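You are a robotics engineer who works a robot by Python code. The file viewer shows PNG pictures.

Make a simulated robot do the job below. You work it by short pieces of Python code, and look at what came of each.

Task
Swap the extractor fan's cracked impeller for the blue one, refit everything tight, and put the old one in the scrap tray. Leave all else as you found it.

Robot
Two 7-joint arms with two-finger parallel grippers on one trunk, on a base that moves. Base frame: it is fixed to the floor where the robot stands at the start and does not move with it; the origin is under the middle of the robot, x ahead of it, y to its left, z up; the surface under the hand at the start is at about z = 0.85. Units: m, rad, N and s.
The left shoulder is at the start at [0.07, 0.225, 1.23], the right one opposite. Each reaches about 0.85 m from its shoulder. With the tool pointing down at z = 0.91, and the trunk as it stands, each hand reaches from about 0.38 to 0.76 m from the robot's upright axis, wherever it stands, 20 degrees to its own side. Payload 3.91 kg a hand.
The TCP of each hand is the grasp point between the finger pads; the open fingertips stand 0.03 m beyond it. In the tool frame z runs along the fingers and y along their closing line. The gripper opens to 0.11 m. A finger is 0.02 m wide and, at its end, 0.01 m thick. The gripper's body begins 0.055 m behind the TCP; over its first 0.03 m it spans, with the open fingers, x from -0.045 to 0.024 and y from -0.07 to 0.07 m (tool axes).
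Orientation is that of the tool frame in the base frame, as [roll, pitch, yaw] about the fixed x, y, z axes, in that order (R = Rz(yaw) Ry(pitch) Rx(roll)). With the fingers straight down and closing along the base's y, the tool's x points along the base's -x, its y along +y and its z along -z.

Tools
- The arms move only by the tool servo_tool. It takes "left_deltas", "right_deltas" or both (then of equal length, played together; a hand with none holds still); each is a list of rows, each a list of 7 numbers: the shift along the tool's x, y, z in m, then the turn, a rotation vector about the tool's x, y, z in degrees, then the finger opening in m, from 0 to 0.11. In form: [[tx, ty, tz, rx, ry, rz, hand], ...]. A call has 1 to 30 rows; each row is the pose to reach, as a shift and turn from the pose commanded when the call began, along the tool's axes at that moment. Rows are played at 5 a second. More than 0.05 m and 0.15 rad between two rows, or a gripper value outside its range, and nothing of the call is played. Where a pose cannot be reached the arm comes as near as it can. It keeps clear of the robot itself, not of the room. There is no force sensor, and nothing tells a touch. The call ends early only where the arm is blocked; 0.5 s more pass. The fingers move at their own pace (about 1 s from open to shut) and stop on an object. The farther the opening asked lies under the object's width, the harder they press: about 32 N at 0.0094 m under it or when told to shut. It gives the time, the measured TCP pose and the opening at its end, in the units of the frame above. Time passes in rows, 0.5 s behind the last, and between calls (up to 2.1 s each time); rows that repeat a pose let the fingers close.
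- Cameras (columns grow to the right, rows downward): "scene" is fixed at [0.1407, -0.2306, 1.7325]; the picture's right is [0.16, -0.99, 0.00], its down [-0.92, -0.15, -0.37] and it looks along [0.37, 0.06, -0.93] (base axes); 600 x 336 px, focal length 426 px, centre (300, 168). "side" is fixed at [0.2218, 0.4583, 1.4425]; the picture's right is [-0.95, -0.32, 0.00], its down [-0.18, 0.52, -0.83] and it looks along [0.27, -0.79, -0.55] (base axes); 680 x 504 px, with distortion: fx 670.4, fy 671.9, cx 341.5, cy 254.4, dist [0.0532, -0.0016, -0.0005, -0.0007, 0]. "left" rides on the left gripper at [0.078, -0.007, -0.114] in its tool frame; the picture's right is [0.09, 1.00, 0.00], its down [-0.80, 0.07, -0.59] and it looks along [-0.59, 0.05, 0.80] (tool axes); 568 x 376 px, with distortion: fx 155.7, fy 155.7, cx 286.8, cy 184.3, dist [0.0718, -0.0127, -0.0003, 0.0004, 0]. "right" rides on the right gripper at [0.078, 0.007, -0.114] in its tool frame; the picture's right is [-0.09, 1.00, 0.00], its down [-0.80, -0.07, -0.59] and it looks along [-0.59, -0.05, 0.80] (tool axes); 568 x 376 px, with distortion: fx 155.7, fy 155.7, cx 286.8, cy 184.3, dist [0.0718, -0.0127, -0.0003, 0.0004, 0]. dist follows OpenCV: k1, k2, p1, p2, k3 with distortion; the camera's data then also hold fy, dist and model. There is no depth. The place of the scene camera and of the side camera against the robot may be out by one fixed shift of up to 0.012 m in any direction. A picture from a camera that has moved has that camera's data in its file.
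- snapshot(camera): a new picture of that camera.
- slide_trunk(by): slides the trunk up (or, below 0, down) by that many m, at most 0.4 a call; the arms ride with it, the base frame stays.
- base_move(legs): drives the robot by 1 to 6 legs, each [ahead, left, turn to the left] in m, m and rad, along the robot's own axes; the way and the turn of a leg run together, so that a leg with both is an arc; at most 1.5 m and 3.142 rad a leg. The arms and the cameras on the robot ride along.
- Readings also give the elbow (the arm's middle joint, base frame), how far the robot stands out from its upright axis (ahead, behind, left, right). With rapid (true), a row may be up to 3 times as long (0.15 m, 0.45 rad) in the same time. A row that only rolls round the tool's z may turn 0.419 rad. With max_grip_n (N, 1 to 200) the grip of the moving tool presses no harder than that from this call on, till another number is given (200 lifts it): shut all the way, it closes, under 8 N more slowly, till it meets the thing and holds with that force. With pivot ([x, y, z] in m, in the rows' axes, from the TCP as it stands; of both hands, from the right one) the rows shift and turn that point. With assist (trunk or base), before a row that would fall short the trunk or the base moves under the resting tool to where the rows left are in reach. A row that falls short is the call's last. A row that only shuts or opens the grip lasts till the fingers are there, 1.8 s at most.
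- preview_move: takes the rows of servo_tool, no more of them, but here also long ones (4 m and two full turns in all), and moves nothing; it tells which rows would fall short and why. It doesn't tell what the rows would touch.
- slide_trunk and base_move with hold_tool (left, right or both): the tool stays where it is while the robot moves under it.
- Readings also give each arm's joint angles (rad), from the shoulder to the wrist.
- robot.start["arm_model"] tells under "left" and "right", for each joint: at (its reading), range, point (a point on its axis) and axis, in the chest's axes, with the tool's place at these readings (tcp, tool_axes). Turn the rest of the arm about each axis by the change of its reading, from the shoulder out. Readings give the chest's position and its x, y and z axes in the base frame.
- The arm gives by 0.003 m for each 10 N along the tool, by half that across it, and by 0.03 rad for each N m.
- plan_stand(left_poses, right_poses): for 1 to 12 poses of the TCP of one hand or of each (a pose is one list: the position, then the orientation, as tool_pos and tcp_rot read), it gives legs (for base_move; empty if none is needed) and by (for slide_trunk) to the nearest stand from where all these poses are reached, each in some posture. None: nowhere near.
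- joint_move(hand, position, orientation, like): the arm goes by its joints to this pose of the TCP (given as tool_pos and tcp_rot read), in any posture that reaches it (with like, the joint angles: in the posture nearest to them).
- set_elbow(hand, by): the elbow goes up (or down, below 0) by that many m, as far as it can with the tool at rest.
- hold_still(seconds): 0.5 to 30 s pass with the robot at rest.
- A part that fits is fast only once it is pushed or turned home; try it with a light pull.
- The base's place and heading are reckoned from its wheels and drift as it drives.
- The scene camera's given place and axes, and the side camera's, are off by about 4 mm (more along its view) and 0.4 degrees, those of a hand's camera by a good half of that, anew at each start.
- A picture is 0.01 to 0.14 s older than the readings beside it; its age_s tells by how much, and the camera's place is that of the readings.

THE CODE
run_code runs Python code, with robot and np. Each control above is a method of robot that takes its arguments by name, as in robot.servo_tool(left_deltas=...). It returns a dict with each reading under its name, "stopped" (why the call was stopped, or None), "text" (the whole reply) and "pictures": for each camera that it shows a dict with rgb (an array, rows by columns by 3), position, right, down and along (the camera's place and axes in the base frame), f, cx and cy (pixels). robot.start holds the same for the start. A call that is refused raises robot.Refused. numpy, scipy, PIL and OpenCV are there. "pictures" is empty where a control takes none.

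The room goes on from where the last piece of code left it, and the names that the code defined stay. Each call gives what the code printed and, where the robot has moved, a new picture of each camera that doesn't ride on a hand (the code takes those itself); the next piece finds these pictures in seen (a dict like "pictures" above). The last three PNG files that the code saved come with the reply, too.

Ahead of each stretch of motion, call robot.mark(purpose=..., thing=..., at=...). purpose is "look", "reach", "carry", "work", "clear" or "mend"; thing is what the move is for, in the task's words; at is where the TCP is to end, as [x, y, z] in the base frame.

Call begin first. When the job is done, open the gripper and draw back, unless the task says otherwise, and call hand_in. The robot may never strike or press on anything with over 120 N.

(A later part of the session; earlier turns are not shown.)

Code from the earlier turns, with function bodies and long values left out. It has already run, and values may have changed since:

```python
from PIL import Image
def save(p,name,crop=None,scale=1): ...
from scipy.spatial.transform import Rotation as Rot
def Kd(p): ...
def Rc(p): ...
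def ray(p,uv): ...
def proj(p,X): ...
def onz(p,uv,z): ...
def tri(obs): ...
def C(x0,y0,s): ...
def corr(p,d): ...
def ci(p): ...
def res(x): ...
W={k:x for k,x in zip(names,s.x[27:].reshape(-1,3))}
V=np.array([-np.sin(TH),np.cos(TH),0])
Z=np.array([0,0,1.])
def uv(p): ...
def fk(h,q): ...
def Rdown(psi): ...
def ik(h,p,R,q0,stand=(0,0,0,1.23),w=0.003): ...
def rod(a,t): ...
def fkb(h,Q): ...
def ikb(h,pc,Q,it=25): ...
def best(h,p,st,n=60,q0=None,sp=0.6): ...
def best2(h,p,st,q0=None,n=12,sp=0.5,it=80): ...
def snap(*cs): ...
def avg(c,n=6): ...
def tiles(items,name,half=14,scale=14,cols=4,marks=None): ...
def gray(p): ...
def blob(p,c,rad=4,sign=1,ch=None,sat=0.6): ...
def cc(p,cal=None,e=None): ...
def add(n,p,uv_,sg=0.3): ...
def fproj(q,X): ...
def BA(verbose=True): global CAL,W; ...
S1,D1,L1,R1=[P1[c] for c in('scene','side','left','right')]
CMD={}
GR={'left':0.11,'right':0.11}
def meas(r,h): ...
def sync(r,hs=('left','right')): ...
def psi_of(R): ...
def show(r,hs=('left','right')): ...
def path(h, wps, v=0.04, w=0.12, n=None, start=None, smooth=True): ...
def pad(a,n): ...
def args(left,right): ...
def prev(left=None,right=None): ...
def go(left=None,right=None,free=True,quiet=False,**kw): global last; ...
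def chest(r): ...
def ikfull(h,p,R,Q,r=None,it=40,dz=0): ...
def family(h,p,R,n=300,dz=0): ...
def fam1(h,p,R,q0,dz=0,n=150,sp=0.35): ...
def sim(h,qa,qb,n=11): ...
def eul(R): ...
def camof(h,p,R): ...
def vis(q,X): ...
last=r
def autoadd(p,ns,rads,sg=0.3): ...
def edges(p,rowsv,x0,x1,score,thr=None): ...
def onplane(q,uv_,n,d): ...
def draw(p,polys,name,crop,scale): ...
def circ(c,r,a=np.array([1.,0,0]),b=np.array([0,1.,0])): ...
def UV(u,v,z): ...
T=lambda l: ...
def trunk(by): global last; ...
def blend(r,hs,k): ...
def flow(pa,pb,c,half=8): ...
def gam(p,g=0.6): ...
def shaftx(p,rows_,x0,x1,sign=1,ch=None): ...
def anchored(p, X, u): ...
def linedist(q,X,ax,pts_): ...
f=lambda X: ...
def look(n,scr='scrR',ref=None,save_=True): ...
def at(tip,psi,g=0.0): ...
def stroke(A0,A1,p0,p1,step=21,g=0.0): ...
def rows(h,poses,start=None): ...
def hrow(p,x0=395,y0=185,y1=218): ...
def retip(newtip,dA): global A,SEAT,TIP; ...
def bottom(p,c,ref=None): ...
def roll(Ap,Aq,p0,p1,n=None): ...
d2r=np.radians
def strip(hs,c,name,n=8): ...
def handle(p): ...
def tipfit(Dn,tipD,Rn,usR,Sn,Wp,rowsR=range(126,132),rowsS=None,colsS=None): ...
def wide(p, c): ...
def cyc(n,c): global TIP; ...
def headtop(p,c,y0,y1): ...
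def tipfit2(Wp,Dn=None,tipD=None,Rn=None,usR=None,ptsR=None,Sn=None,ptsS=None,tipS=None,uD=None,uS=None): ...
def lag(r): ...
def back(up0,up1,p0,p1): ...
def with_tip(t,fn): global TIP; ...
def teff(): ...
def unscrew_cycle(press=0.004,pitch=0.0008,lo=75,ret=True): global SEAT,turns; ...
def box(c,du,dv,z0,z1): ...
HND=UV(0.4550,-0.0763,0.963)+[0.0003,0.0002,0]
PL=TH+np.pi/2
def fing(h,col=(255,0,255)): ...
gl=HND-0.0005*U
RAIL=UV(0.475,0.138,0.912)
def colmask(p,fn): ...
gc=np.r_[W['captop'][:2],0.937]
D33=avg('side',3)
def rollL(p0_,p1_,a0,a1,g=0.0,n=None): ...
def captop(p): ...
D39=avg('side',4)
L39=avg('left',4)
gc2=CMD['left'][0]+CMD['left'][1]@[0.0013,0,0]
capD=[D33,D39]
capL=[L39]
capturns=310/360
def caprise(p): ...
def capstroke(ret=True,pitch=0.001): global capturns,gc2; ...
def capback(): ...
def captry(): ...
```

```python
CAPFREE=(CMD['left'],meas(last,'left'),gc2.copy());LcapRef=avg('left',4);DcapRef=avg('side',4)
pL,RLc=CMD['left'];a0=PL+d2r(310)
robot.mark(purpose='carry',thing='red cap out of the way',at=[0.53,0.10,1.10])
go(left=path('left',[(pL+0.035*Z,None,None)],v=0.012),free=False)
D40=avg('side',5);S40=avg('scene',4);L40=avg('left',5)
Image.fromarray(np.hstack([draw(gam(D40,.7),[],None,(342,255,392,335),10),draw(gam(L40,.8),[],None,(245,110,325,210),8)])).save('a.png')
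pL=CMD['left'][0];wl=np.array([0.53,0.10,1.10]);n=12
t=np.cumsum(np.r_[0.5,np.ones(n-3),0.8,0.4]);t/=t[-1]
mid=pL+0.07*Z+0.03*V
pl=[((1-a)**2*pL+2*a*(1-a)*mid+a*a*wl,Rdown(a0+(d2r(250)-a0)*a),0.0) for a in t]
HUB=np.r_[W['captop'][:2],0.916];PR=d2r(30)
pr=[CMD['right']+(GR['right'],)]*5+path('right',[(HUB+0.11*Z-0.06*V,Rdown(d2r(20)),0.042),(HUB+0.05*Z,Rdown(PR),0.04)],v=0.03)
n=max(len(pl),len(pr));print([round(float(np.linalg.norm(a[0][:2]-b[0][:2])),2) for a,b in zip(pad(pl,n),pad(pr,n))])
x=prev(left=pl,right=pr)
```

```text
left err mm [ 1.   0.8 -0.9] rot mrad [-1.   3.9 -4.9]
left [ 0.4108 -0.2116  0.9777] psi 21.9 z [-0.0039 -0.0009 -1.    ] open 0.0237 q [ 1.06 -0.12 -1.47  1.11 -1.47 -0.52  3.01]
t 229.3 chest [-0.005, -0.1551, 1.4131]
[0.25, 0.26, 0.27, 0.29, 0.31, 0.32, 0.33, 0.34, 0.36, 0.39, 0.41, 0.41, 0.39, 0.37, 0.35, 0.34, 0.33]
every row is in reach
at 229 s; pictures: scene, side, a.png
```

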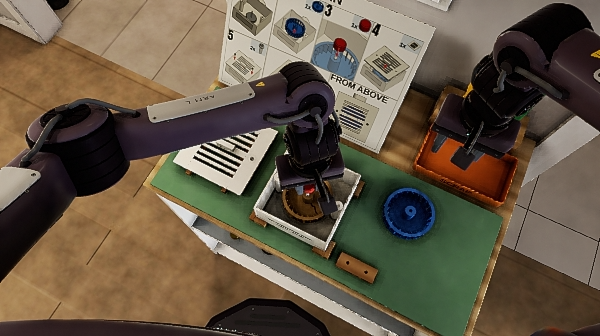

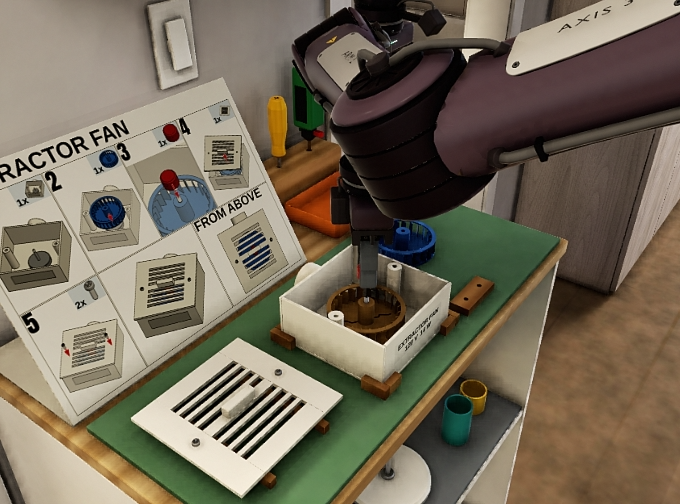

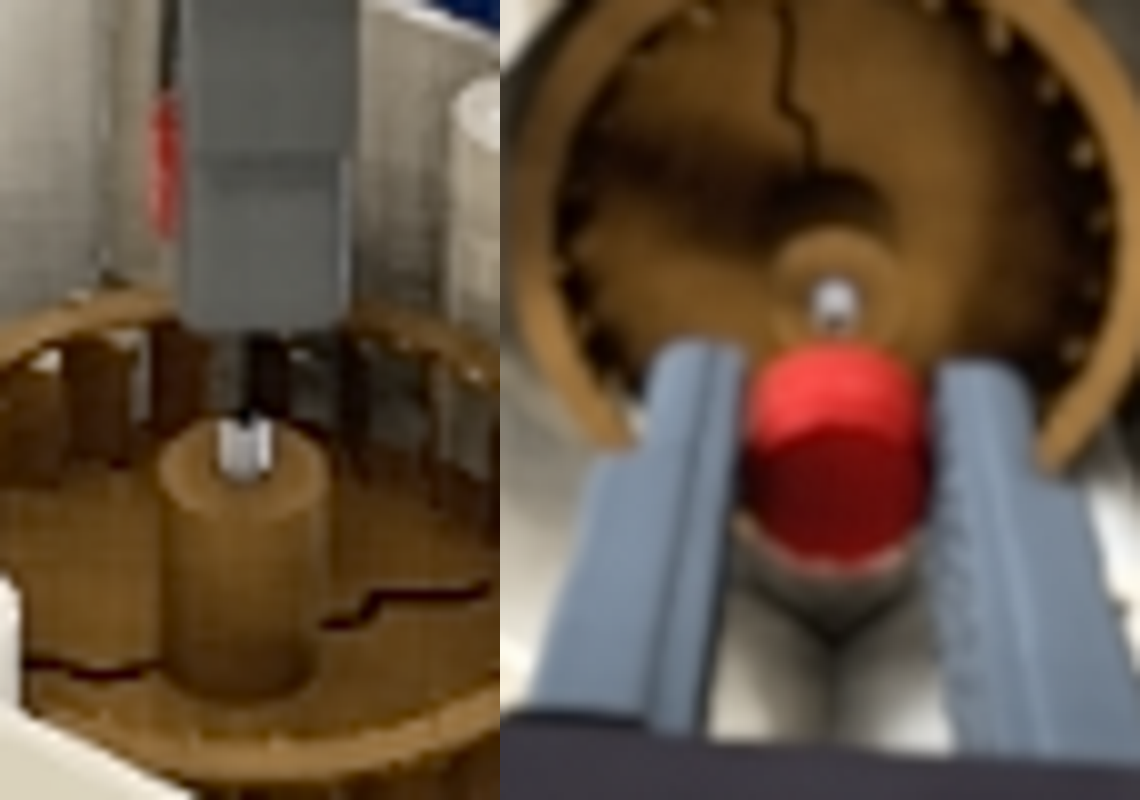

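```python
n=18;t=np.cumsum(np.r_[0.6,np.ones(n-3),0.9,0.5]);t/=t[-1]
pl=[((1-a)**2*pL+2*a*(1-a)*mid+a*a*wl,Rdown(a0+(d2r(250)-a0)*a),0.0) for a in t]
pr=[CMD['right']+(GR['right'],)]*9+path('right',[(HUB+0.11*Z-0.06*V,Rdown(d2r(20)),0.042),(HUB+0.05*Z,Rdown(PR),0.04)],v=0.03)
n=max(len(pl),len(pr));print([round(float(np.linalg.norm(a[0][:2]-b[0][:2])),2) for a,b in zip(pad(pl,n),pad(pr,n))])
x=prev(left=pl,right=pr)
if 'every row' in x['text']:
    robot.mark(purpose='reach',thing='hub of the cracked impeller',at=[float(a) for a in HUB])
    go(left=pl,right=pr,free=False);blend(last,['right'],0.6)
    D41=avg('side',5);S41=avg('scene',4);R41=avg('right',5)
    pol=[(circ(np.r_[W['captop'][:2],0.906],0.0105),(0,255,0))]+fing('right')
    draw(gam(R41,.8),pol,'a.png',(200,60,380,220),6);draw(gam(D41,.8),pol,'b.png',(300,200,440,350),6)
```

```text
[0.25, 0.25, 0.26, 0.27, 0.28, 0.29, 0.3, 0.31, 0.33, 0.34, 0.33, 0.33, 0.34, 0.34, 0.35, 0.36, 0.38, 0.37, 0.35, 0.34, 0.33]
every row is in reach
left err mm [-1.   1.   0.1] rot mrad [-2.3  2.5  0.3]
right err mm [-1.2 -0.4  1.4] rot mrad [2.2 1.3 2. ]
left [0.529  0.101  1.1001] psi -110.0 z [-0.0025 -0.0023 -1.    ] open 0.0237 q [ 1.86  0.45 -2.22  1.4  -1.09  0.34  0.48]
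right [ 0.409  -0.2116  0.9674] psi 30.1 z [-0.0013  0.0022 -1.    ] open 0.0404 q [ 1.44  0.49 -2.03  1.74 -1.08 -0.2   2.38]
t 234.7 chest [-0.0044, -0.1494, 1.4125]
at 235 s; pictures: scene, side, a.png, b.png
```

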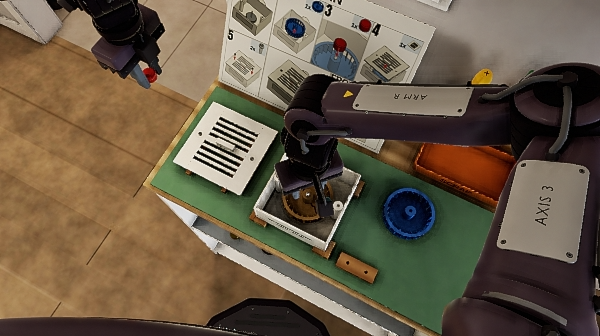

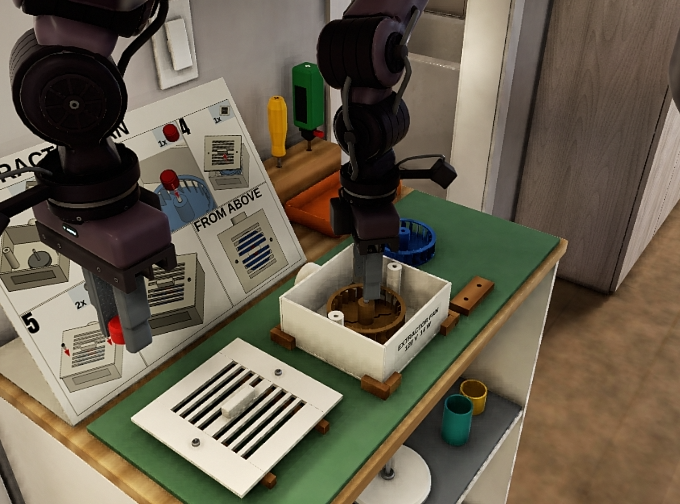

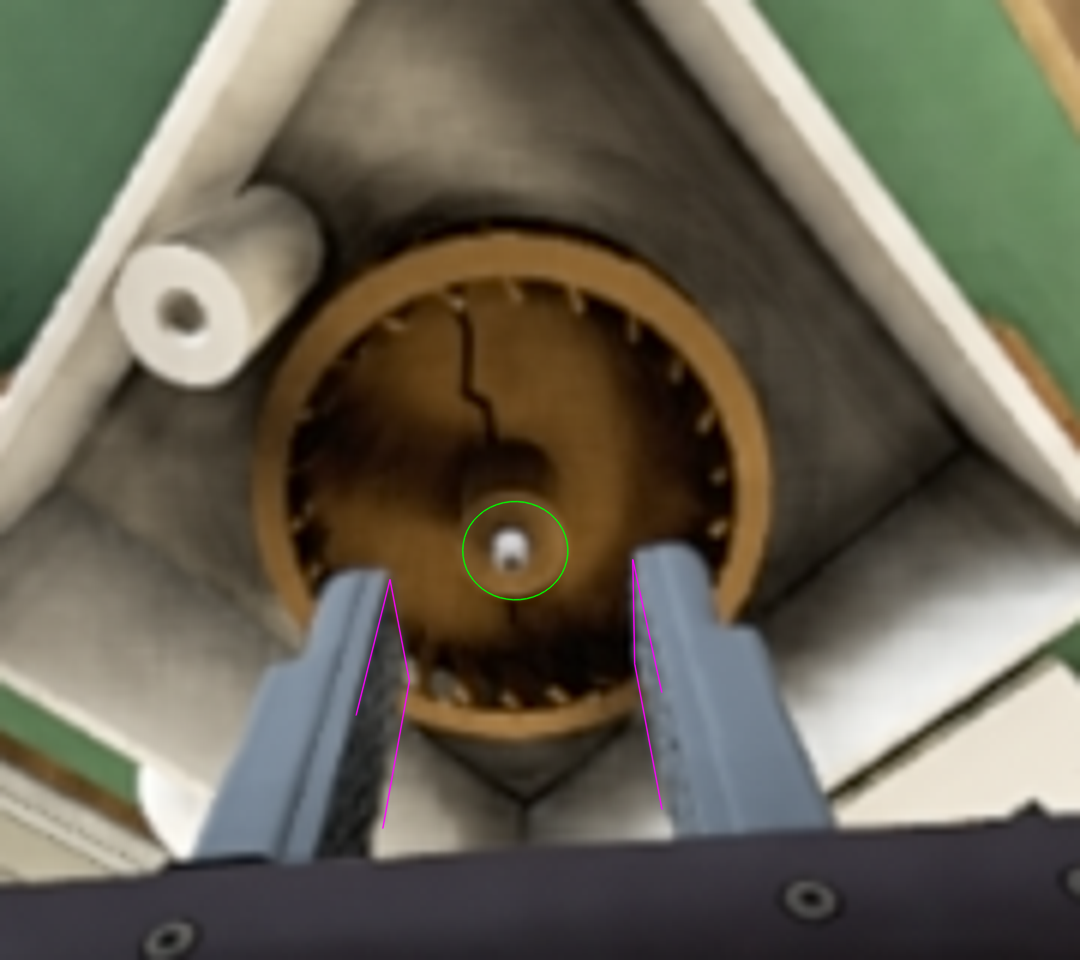

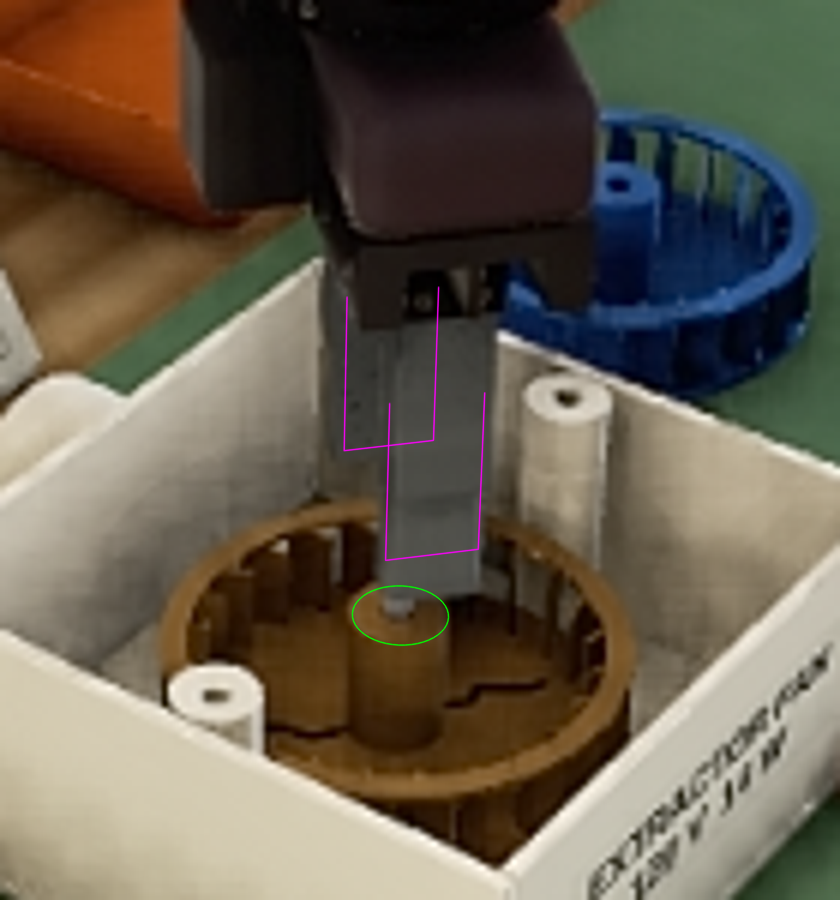

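```python
import inspect
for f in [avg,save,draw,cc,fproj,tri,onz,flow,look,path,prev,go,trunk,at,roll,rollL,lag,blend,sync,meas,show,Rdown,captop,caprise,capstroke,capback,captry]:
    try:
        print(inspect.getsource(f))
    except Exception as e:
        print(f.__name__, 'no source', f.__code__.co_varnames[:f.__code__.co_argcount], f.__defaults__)
print(CMD, GR)
print(W)
print(HUB,HND,RAIL,PL,PR,gl,gc,gc2)
```

```text
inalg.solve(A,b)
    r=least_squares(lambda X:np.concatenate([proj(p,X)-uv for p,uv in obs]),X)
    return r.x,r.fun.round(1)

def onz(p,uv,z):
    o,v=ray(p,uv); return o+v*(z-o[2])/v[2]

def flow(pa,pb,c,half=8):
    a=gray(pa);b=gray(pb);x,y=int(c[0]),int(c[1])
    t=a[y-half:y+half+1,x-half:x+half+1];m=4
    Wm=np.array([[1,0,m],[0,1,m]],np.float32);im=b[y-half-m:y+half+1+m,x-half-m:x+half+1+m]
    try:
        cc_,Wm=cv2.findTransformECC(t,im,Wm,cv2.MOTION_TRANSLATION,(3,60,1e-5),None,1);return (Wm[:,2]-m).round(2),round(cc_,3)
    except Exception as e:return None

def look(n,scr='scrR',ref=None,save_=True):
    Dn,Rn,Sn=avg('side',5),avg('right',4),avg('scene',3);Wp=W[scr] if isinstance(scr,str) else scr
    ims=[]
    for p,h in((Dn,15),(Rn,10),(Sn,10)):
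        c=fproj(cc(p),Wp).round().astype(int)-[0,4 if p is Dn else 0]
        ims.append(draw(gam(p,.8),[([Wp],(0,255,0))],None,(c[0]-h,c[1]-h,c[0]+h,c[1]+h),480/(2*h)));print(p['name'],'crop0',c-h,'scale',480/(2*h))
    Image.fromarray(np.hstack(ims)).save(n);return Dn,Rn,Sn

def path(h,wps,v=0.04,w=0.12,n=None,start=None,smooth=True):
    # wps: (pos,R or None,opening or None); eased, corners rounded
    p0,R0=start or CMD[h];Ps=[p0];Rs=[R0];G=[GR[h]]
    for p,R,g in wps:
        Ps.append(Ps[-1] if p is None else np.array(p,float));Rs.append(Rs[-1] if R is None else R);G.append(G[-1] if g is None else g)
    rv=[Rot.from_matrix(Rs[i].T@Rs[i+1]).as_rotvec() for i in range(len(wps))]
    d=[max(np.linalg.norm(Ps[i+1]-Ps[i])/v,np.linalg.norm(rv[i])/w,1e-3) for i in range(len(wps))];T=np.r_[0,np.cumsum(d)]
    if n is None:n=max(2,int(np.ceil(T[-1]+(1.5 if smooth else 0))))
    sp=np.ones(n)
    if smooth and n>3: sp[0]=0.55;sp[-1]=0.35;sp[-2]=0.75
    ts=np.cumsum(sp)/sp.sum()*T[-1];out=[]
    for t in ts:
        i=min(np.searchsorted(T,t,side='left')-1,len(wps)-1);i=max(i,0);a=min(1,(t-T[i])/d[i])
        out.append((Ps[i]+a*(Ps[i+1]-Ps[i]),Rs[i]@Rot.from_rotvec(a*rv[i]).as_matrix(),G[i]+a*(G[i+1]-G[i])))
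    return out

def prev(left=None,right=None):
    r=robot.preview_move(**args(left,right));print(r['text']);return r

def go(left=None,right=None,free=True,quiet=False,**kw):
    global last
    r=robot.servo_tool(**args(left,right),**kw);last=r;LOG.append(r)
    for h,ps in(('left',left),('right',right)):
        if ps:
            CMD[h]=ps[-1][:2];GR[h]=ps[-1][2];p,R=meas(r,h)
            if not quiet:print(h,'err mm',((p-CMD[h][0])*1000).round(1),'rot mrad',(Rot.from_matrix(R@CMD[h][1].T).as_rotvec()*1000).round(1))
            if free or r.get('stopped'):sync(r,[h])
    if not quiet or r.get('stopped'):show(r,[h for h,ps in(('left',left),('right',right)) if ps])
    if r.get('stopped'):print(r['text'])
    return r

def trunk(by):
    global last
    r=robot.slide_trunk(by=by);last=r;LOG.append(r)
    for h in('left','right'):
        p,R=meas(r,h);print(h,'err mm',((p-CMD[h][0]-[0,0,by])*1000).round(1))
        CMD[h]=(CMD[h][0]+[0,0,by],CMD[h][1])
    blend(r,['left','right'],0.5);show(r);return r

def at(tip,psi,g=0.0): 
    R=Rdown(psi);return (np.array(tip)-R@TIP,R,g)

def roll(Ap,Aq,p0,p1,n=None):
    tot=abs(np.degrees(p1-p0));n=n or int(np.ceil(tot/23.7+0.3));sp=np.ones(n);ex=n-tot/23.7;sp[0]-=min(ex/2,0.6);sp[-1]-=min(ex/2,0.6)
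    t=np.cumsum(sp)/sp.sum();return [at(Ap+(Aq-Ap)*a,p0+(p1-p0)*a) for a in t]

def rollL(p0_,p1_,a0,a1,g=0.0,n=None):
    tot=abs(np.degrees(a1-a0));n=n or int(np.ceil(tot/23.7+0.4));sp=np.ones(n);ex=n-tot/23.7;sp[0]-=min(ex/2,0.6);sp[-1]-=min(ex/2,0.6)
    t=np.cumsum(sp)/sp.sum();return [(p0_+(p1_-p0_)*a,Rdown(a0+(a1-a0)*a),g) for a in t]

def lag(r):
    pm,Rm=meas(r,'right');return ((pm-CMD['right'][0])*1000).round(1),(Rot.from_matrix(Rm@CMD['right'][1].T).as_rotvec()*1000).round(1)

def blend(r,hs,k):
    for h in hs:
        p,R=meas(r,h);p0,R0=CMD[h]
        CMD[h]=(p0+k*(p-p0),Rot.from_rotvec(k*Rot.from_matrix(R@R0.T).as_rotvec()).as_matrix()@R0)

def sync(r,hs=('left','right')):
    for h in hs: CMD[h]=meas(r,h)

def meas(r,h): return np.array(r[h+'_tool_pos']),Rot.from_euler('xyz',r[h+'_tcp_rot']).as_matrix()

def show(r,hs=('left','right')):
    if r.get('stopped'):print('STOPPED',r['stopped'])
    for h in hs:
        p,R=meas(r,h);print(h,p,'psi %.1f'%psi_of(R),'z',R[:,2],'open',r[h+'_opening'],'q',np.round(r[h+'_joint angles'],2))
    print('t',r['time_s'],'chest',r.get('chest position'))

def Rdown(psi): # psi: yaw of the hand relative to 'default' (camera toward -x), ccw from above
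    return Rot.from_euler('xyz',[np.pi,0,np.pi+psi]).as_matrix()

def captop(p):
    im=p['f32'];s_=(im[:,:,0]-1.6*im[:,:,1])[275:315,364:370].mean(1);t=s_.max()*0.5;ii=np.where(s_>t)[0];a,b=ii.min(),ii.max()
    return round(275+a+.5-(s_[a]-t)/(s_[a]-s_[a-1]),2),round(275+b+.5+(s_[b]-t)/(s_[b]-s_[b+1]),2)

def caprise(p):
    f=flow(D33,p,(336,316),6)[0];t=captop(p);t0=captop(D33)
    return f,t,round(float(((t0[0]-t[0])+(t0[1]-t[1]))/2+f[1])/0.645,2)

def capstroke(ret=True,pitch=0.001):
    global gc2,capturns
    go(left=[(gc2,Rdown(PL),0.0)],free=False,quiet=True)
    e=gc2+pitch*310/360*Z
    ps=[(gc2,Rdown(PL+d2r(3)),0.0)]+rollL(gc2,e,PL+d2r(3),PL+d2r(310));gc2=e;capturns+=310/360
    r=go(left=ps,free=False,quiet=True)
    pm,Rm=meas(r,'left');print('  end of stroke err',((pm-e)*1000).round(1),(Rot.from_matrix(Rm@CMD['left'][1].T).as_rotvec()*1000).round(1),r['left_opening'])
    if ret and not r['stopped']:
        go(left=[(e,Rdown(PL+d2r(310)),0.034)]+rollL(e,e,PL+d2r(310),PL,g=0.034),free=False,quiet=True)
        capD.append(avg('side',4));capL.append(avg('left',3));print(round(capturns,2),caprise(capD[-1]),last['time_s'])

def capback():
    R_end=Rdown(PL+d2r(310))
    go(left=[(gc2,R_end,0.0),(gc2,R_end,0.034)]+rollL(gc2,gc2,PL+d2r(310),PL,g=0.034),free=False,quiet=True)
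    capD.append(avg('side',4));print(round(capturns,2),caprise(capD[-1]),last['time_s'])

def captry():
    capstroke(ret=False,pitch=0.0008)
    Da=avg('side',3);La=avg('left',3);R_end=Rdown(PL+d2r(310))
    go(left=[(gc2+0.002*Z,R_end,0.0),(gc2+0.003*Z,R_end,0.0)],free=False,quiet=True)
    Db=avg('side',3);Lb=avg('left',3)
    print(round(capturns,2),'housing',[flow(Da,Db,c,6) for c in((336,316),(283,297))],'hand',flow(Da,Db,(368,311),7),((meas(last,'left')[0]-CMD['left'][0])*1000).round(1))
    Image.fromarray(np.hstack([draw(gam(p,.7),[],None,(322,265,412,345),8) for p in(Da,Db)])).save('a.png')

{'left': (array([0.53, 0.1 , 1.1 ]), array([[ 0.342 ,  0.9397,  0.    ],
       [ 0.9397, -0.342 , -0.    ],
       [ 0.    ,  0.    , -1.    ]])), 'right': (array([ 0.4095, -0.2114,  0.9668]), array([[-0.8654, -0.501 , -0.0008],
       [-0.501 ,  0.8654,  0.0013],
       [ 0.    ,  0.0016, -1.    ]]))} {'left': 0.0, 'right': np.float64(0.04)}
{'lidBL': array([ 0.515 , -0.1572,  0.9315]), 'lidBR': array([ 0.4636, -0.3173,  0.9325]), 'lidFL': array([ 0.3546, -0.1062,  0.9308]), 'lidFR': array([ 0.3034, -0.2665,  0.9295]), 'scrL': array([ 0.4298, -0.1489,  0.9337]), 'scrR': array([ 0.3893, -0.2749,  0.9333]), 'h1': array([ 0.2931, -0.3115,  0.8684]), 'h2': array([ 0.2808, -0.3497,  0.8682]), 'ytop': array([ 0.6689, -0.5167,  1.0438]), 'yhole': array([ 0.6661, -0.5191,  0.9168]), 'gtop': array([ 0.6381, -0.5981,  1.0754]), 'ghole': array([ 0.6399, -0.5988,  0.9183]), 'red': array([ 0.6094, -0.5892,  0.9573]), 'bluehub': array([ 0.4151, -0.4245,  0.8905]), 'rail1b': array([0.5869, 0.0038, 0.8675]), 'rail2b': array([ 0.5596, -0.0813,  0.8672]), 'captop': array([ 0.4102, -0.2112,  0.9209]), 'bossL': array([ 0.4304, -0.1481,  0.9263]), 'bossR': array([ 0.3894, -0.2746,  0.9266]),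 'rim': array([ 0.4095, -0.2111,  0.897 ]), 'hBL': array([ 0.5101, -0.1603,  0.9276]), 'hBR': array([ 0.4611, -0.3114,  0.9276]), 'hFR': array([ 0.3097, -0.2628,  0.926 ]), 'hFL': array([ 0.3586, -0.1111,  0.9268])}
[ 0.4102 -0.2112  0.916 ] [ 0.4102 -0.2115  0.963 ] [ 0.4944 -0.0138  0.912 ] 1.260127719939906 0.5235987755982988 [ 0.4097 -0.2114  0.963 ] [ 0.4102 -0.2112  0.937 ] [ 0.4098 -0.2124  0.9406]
at 235 s; pictures: none, as the robot has not moved
```

```python
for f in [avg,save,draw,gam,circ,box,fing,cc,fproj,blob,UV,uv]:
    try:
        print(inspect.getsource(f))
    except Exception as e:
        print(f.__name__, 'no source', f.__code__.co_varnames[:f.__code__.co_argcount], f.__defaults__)
S=avg('scene',4);D=avg('side',4);Rr=avg('right',4)
draw(gam(S,.8),[],'a.png',None,2.5);draw(gam(D,.8),[],'b.png',None,2);draw(gam(Rr,.8),[],'c.png',None,2.5)
```

```text
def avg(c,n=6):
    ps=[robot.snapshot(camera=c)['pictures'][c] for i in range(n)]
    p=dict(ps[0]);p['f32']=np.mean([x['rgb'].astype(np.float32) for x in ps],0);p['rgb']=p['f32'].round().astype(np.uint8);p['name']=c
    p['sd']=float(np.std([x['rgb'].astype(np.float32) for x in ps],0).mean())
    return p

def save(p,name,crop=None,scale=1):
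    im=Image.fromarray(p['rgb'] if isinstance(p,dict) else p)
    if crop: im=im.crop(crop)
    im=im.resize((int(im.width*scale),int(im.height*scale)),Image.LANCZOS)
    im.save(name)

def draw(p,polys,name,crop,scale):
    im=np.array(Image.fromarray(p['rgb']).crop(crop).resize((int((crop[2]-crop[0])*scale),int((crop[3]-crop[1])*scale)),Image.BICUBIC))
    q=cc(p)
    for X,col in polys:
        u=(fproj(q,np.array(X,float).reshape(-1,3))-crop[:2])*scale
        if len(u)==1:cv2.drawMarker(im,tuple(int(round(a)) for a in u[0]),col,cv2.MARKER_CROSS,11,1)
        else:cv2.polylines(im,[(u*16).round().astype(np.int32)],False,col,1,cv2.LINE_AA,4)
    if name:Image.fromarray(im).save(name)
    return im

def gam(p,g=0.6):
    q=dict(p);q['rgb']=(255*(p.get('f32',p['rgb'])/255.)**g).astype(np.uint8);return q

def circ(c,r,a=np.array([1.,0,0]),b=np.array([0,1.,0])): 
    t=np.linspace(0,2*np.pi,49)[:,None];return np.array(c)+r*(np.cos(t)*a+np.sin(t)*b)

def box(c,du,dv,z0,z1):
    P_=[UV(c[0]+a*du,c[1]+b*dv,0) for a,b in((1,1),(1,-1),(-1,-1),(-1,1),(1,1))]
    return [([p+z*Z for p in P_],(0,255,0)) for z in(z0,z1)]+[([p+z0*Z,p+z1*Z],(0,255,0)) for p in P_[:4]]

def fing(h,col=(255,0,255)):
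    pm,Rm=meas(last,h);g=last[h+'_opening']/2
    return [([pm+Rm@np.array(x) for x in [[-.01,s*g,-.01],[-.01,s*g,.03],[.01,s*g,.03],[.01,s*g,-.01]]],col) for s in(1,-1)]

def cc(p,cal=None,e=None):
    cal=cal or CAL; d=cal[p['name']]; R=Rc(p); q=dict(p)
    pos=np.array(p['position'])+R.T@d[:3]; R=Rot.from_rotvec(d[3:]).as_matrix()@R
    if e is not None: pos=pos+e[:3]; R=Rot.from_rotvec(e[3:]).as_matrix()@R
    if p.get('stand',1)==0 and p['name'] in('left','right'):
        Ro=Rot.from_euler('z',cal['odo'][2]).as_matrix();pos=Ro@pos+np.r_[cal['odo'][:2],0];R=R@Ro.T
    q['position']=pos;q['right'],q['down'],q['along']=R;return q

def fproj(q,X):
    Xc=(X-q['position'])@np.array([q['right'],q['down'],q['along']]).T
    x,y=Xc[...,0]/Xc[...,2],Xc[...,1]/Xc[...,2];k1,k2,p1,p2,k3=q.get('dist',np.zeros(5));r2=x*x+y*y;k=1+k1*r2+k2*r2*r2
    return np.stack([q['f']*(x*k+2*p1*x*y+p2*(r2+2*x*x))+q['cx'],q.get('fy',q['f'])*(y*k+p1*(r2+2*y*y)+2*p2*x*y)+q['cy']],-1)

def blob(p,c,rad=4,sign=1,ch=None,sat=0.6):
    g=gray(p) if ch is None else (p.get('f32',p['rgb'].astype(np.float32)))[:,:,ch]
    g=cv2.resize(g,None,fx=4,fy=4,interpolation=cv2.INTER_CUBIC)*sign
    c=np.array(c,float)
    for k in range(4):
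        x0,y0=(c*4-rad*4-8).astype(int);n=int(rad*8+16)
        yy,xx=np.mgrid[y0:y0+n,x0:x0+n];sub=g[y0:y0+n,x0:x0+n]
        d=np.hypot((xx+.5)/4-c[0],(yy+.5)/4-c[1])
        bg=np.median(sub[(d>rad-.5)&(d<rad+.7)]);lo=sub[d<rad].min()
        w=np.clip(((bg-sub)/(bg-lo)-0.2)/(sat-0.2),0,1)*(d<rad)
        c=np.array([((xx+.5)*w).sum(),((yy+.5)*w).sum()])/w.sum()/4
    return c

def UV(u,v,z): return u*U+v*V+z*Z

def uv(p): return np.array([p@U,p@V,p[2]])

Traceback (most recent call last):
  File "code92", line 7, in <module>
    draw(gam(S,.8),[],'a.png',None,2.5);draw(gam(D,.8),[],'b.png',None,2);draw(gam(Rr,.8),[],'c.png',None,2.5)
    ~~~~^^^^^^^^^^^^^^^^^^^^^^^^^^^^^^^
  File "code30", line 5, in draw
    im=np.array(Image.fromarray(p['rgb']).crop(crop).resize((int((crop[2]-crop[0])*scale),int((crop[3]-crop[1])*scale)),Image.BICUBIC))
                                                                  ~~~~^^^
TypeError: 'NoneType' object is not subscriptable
at 235 s; pictures: none, as the robot has not moved
```

```python
save(gam(S,.8),'a.png',None,2.5);save(gam(D,.8),'b.png',None,2);save(gam(Rr,.8),'c.png',None,2.5)
```

```text
at 235 s; pictures: a.png, b.png, c.png
```

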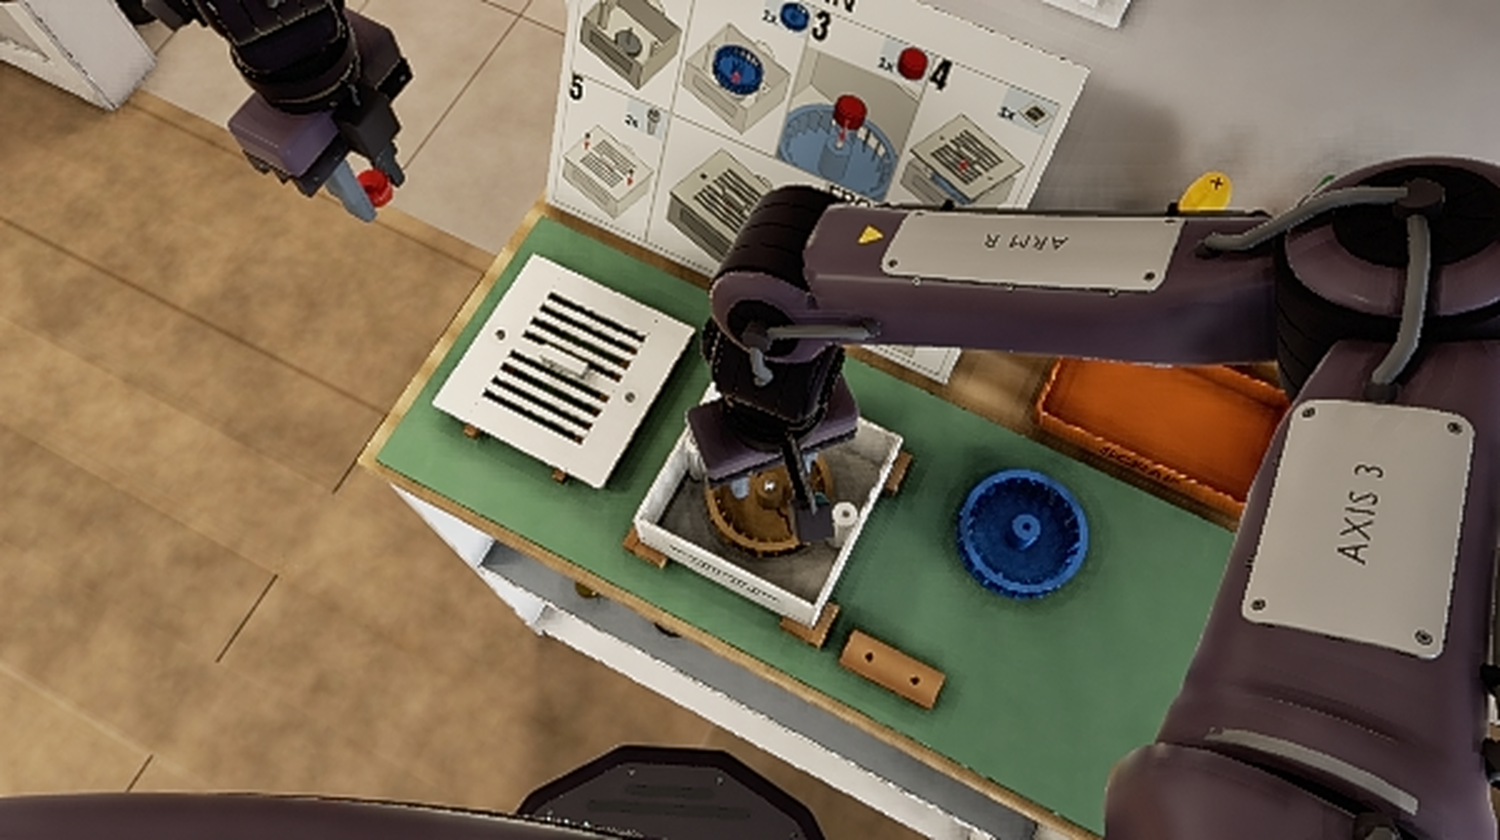

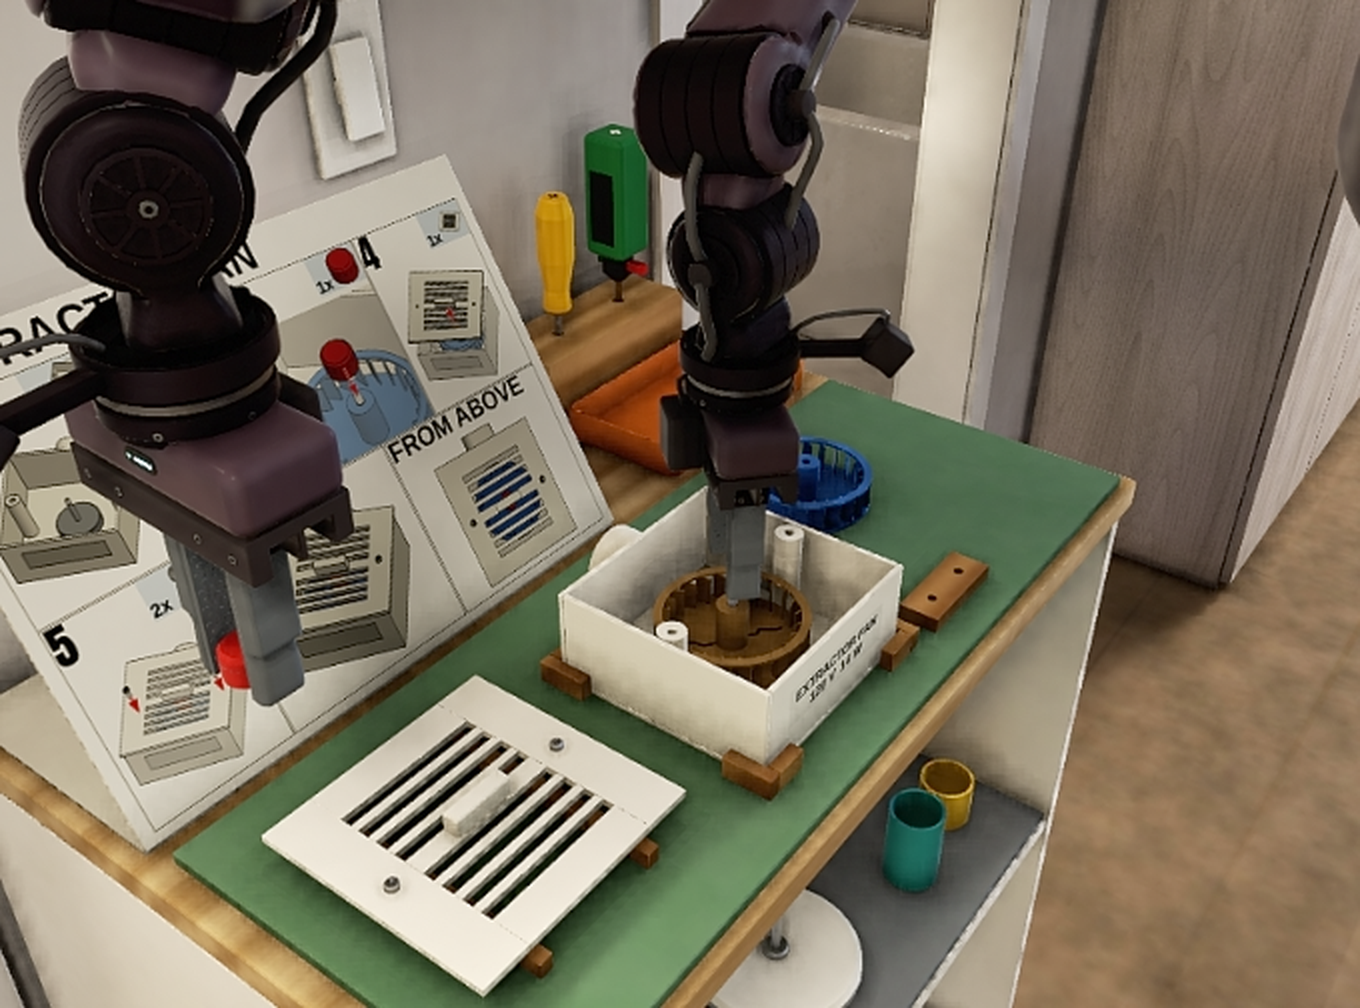

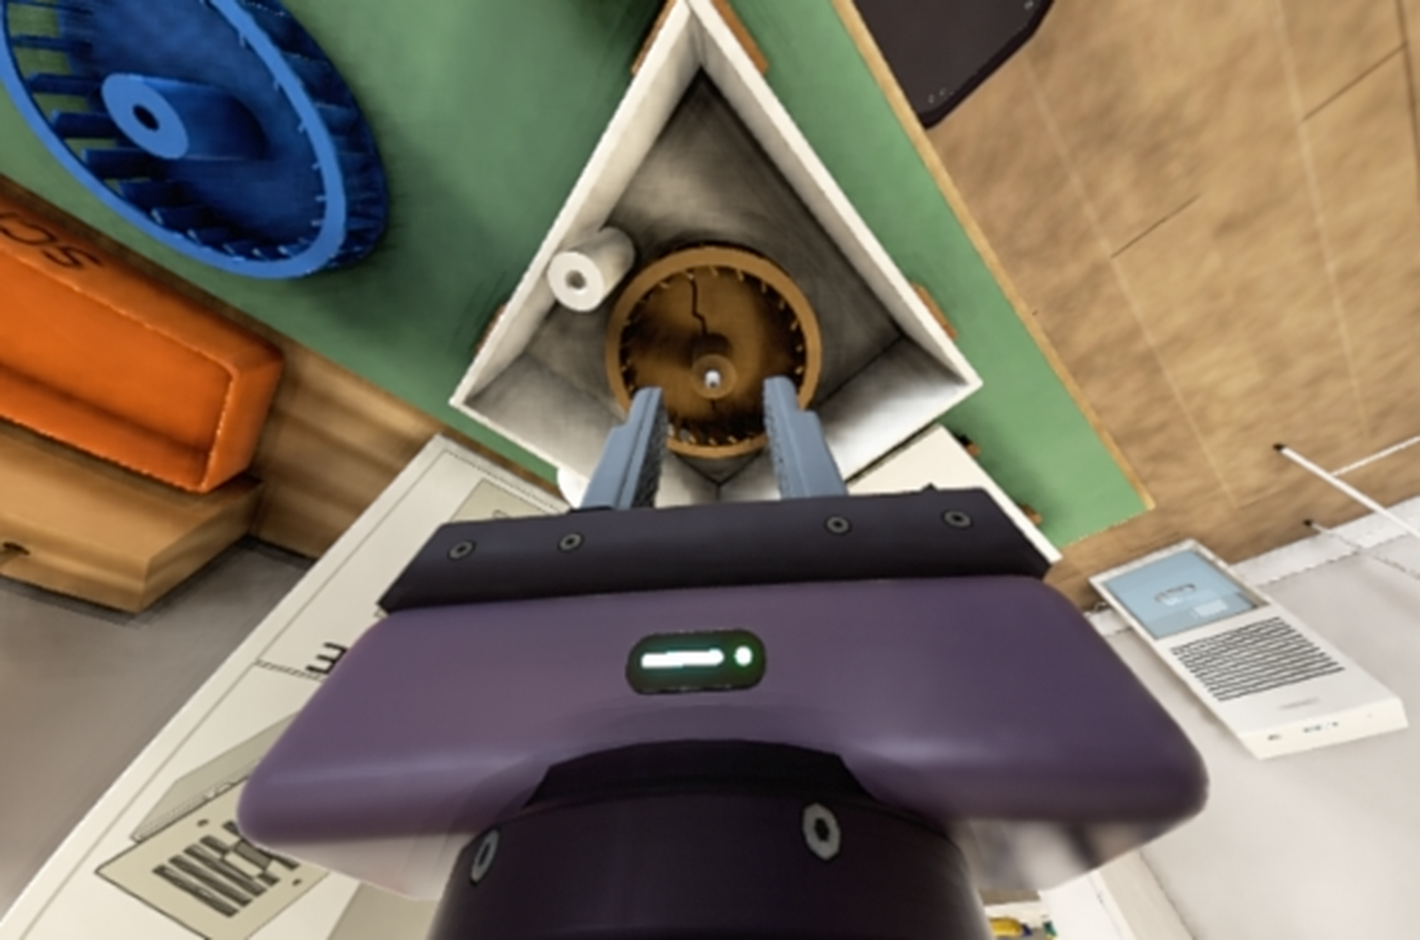

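```python
Rr=avg('right',10)
a=draw(gam(Rr,.8),[],None,(270,135,300,165),20);b=draw(gam(Rr,.8),[],None,(38,25,80,67),600/42)
Image.fromarray(np.hstack([a,b[:600,:600]])).save('a.png')
TRAY=[np.array(x) for x in [(0.627,-0.456,0.88),(0.573,-0.651,0.88),(0.522,-0.426,0.88)]]
pl=[([t],(0,255,0)) for t in TRAY]+[(circ((0.548,-0.54,0.856),0.052),(0,255,255))]
a=draw(gam(S,.8),pl,None,(400,120,540,220),7);b=draw(gam(D,.8),pl,None,(275,155,415,255),7)
Image.fromarray(np.vstack([a,b])).save('b.png')
draw(gam(Rr,.8),pl,'c.png',(0,60,130,260),6)
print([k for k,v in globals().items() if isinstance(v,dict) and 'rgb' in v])
print([uv(t) for t in TRAY])
```

```text
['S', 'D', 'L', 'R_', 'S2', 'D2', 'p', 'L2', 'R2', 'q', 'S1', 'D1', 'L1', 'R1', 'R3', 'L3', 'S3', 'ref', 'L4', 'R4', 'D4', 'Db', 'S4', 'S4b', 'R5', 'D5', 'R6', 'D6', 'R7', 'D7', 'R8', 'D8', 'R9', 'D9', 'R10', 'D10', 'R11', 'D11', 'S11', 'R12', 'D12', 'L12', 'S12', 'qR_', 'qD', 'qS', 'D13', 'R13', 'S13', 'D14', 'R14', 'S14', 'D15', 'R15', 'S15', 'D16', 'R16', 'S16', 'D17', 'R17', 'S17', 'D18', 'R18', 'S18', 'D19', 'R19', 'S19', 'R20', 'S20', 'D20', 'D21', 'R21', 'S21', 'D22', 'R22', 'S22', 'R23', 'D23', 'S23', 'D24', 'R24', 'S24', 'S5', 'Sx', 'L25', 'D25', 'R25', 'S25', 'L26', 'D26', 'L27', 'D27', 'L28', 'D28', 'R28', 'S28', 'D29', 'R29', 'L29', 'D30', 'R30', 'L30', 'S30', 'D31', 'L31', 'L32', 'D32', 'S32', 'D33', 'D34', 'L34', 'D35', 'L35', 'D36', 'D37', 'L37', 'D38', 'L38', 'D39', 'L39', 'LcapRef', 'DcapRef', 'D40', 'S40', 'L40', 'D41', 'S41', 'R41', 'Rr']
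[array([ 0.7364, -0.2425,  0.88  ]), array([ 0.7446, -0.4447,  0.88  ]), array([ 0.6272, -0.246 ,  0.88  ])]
at 235 s; pictures: a.png, b.png, c.png
```

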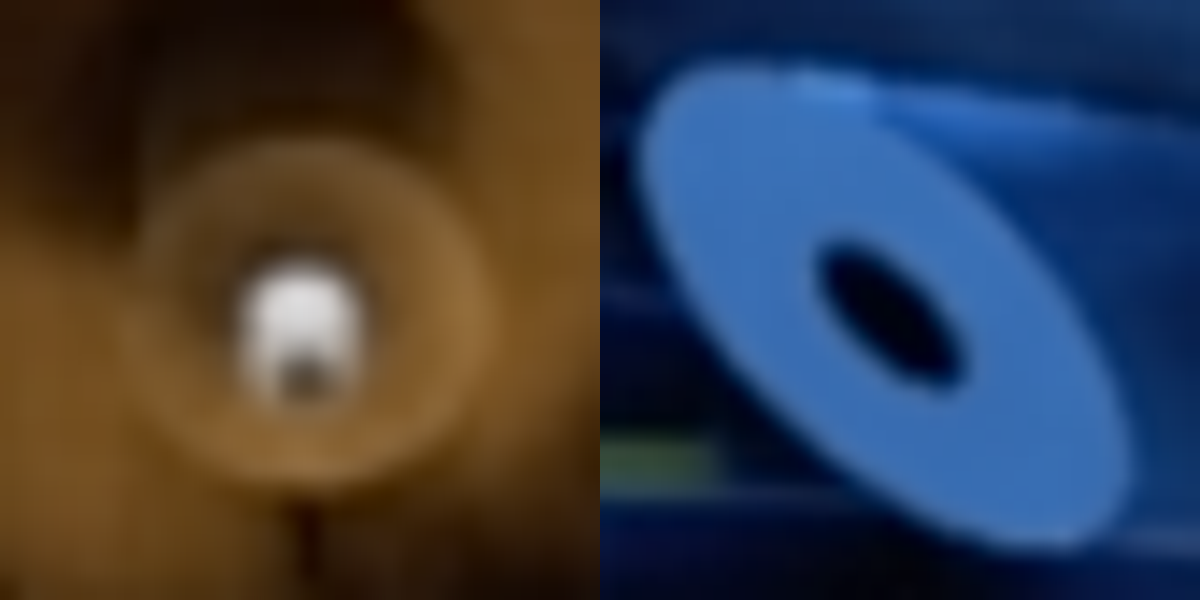

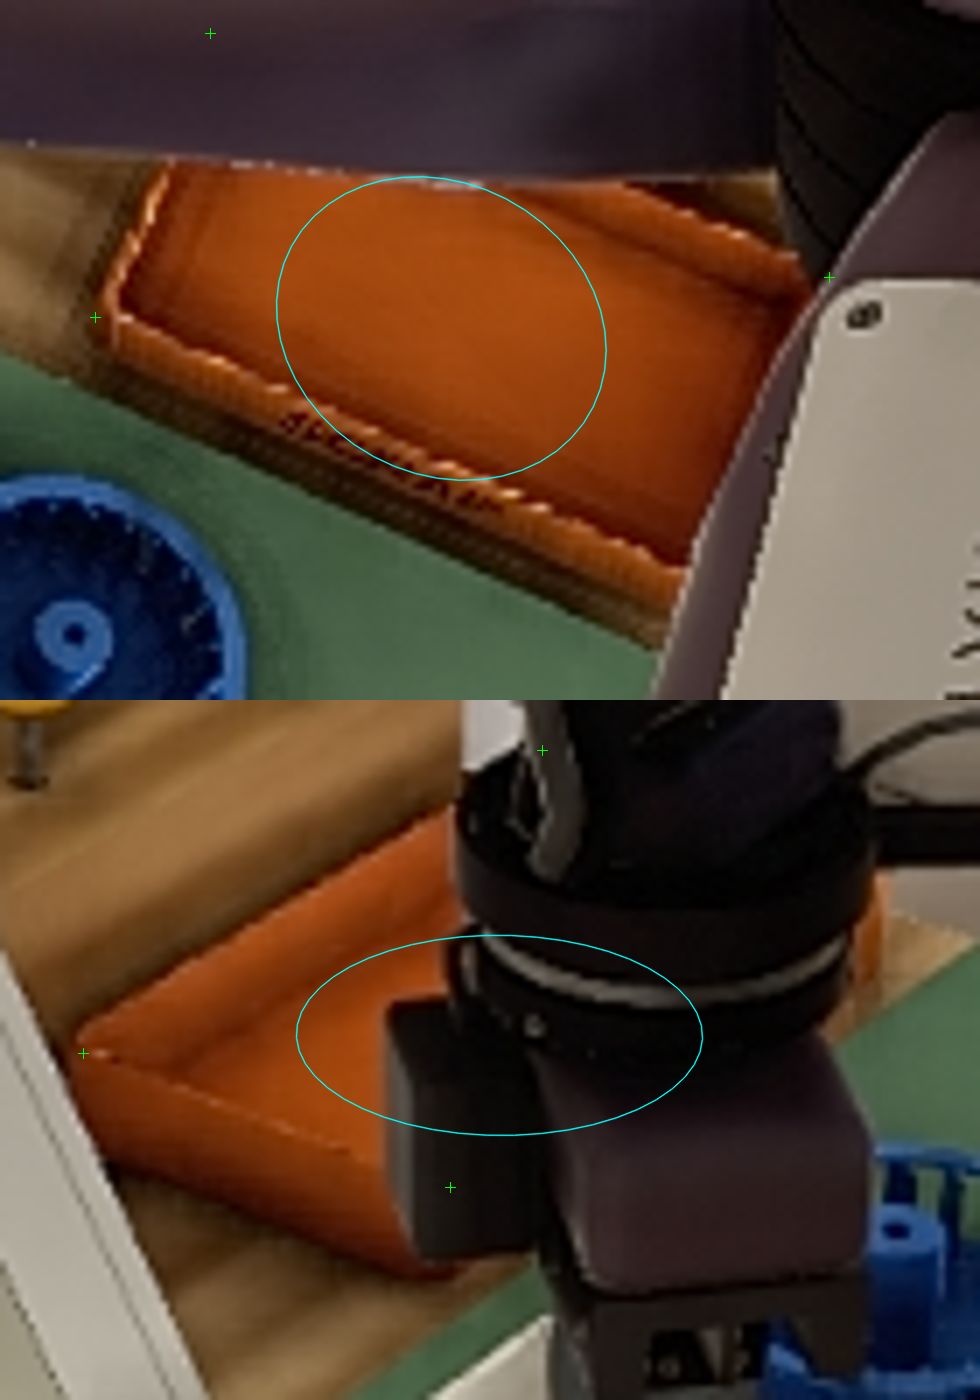

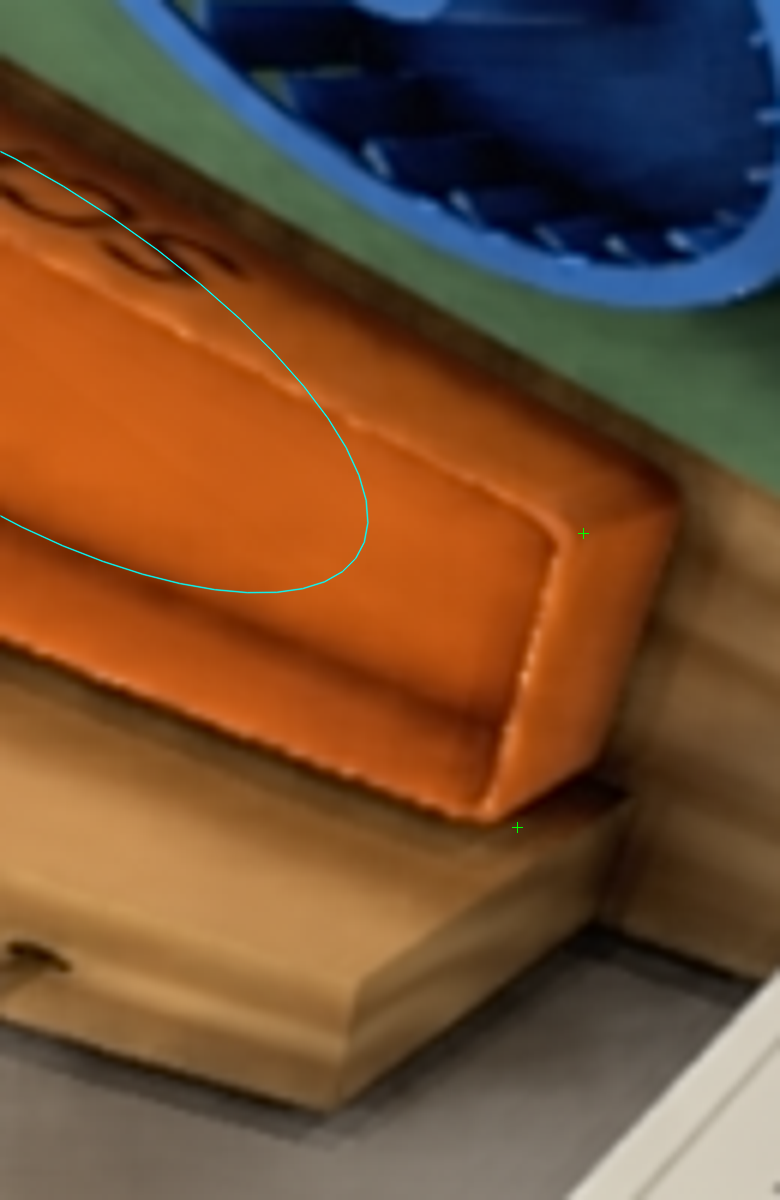

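```python
def trayp(u0,u1,v0,v1,z,col=(0,255,0)): return [([UV(u0,v0,z),UV(u1,v0,z),UV(u1,v1,z),UV(u0,v1,z),UV(u0,v0,z)],col)]
pl=trayp(0.628,0.742,-0.252,-0.447,0.88)
a=draw(gam(S40,.8),pl,None,(400,110,540,220),8);b=draw(gam(D40,.8),pl,None,(275,155,415,245),8)
Image.fromarray(np.vstack([a,b])).save('a.png')
a=draw(gam(S1,.8),pl,None,(400,110,540,220),8);b=draw(gam(D1,.8),pl,None,(275,155,415,245),8)
Image.fromarray(np.vstack([a,b])).save('b.png')
```

```text
at 235 s; pictures: a.png, b.png
```

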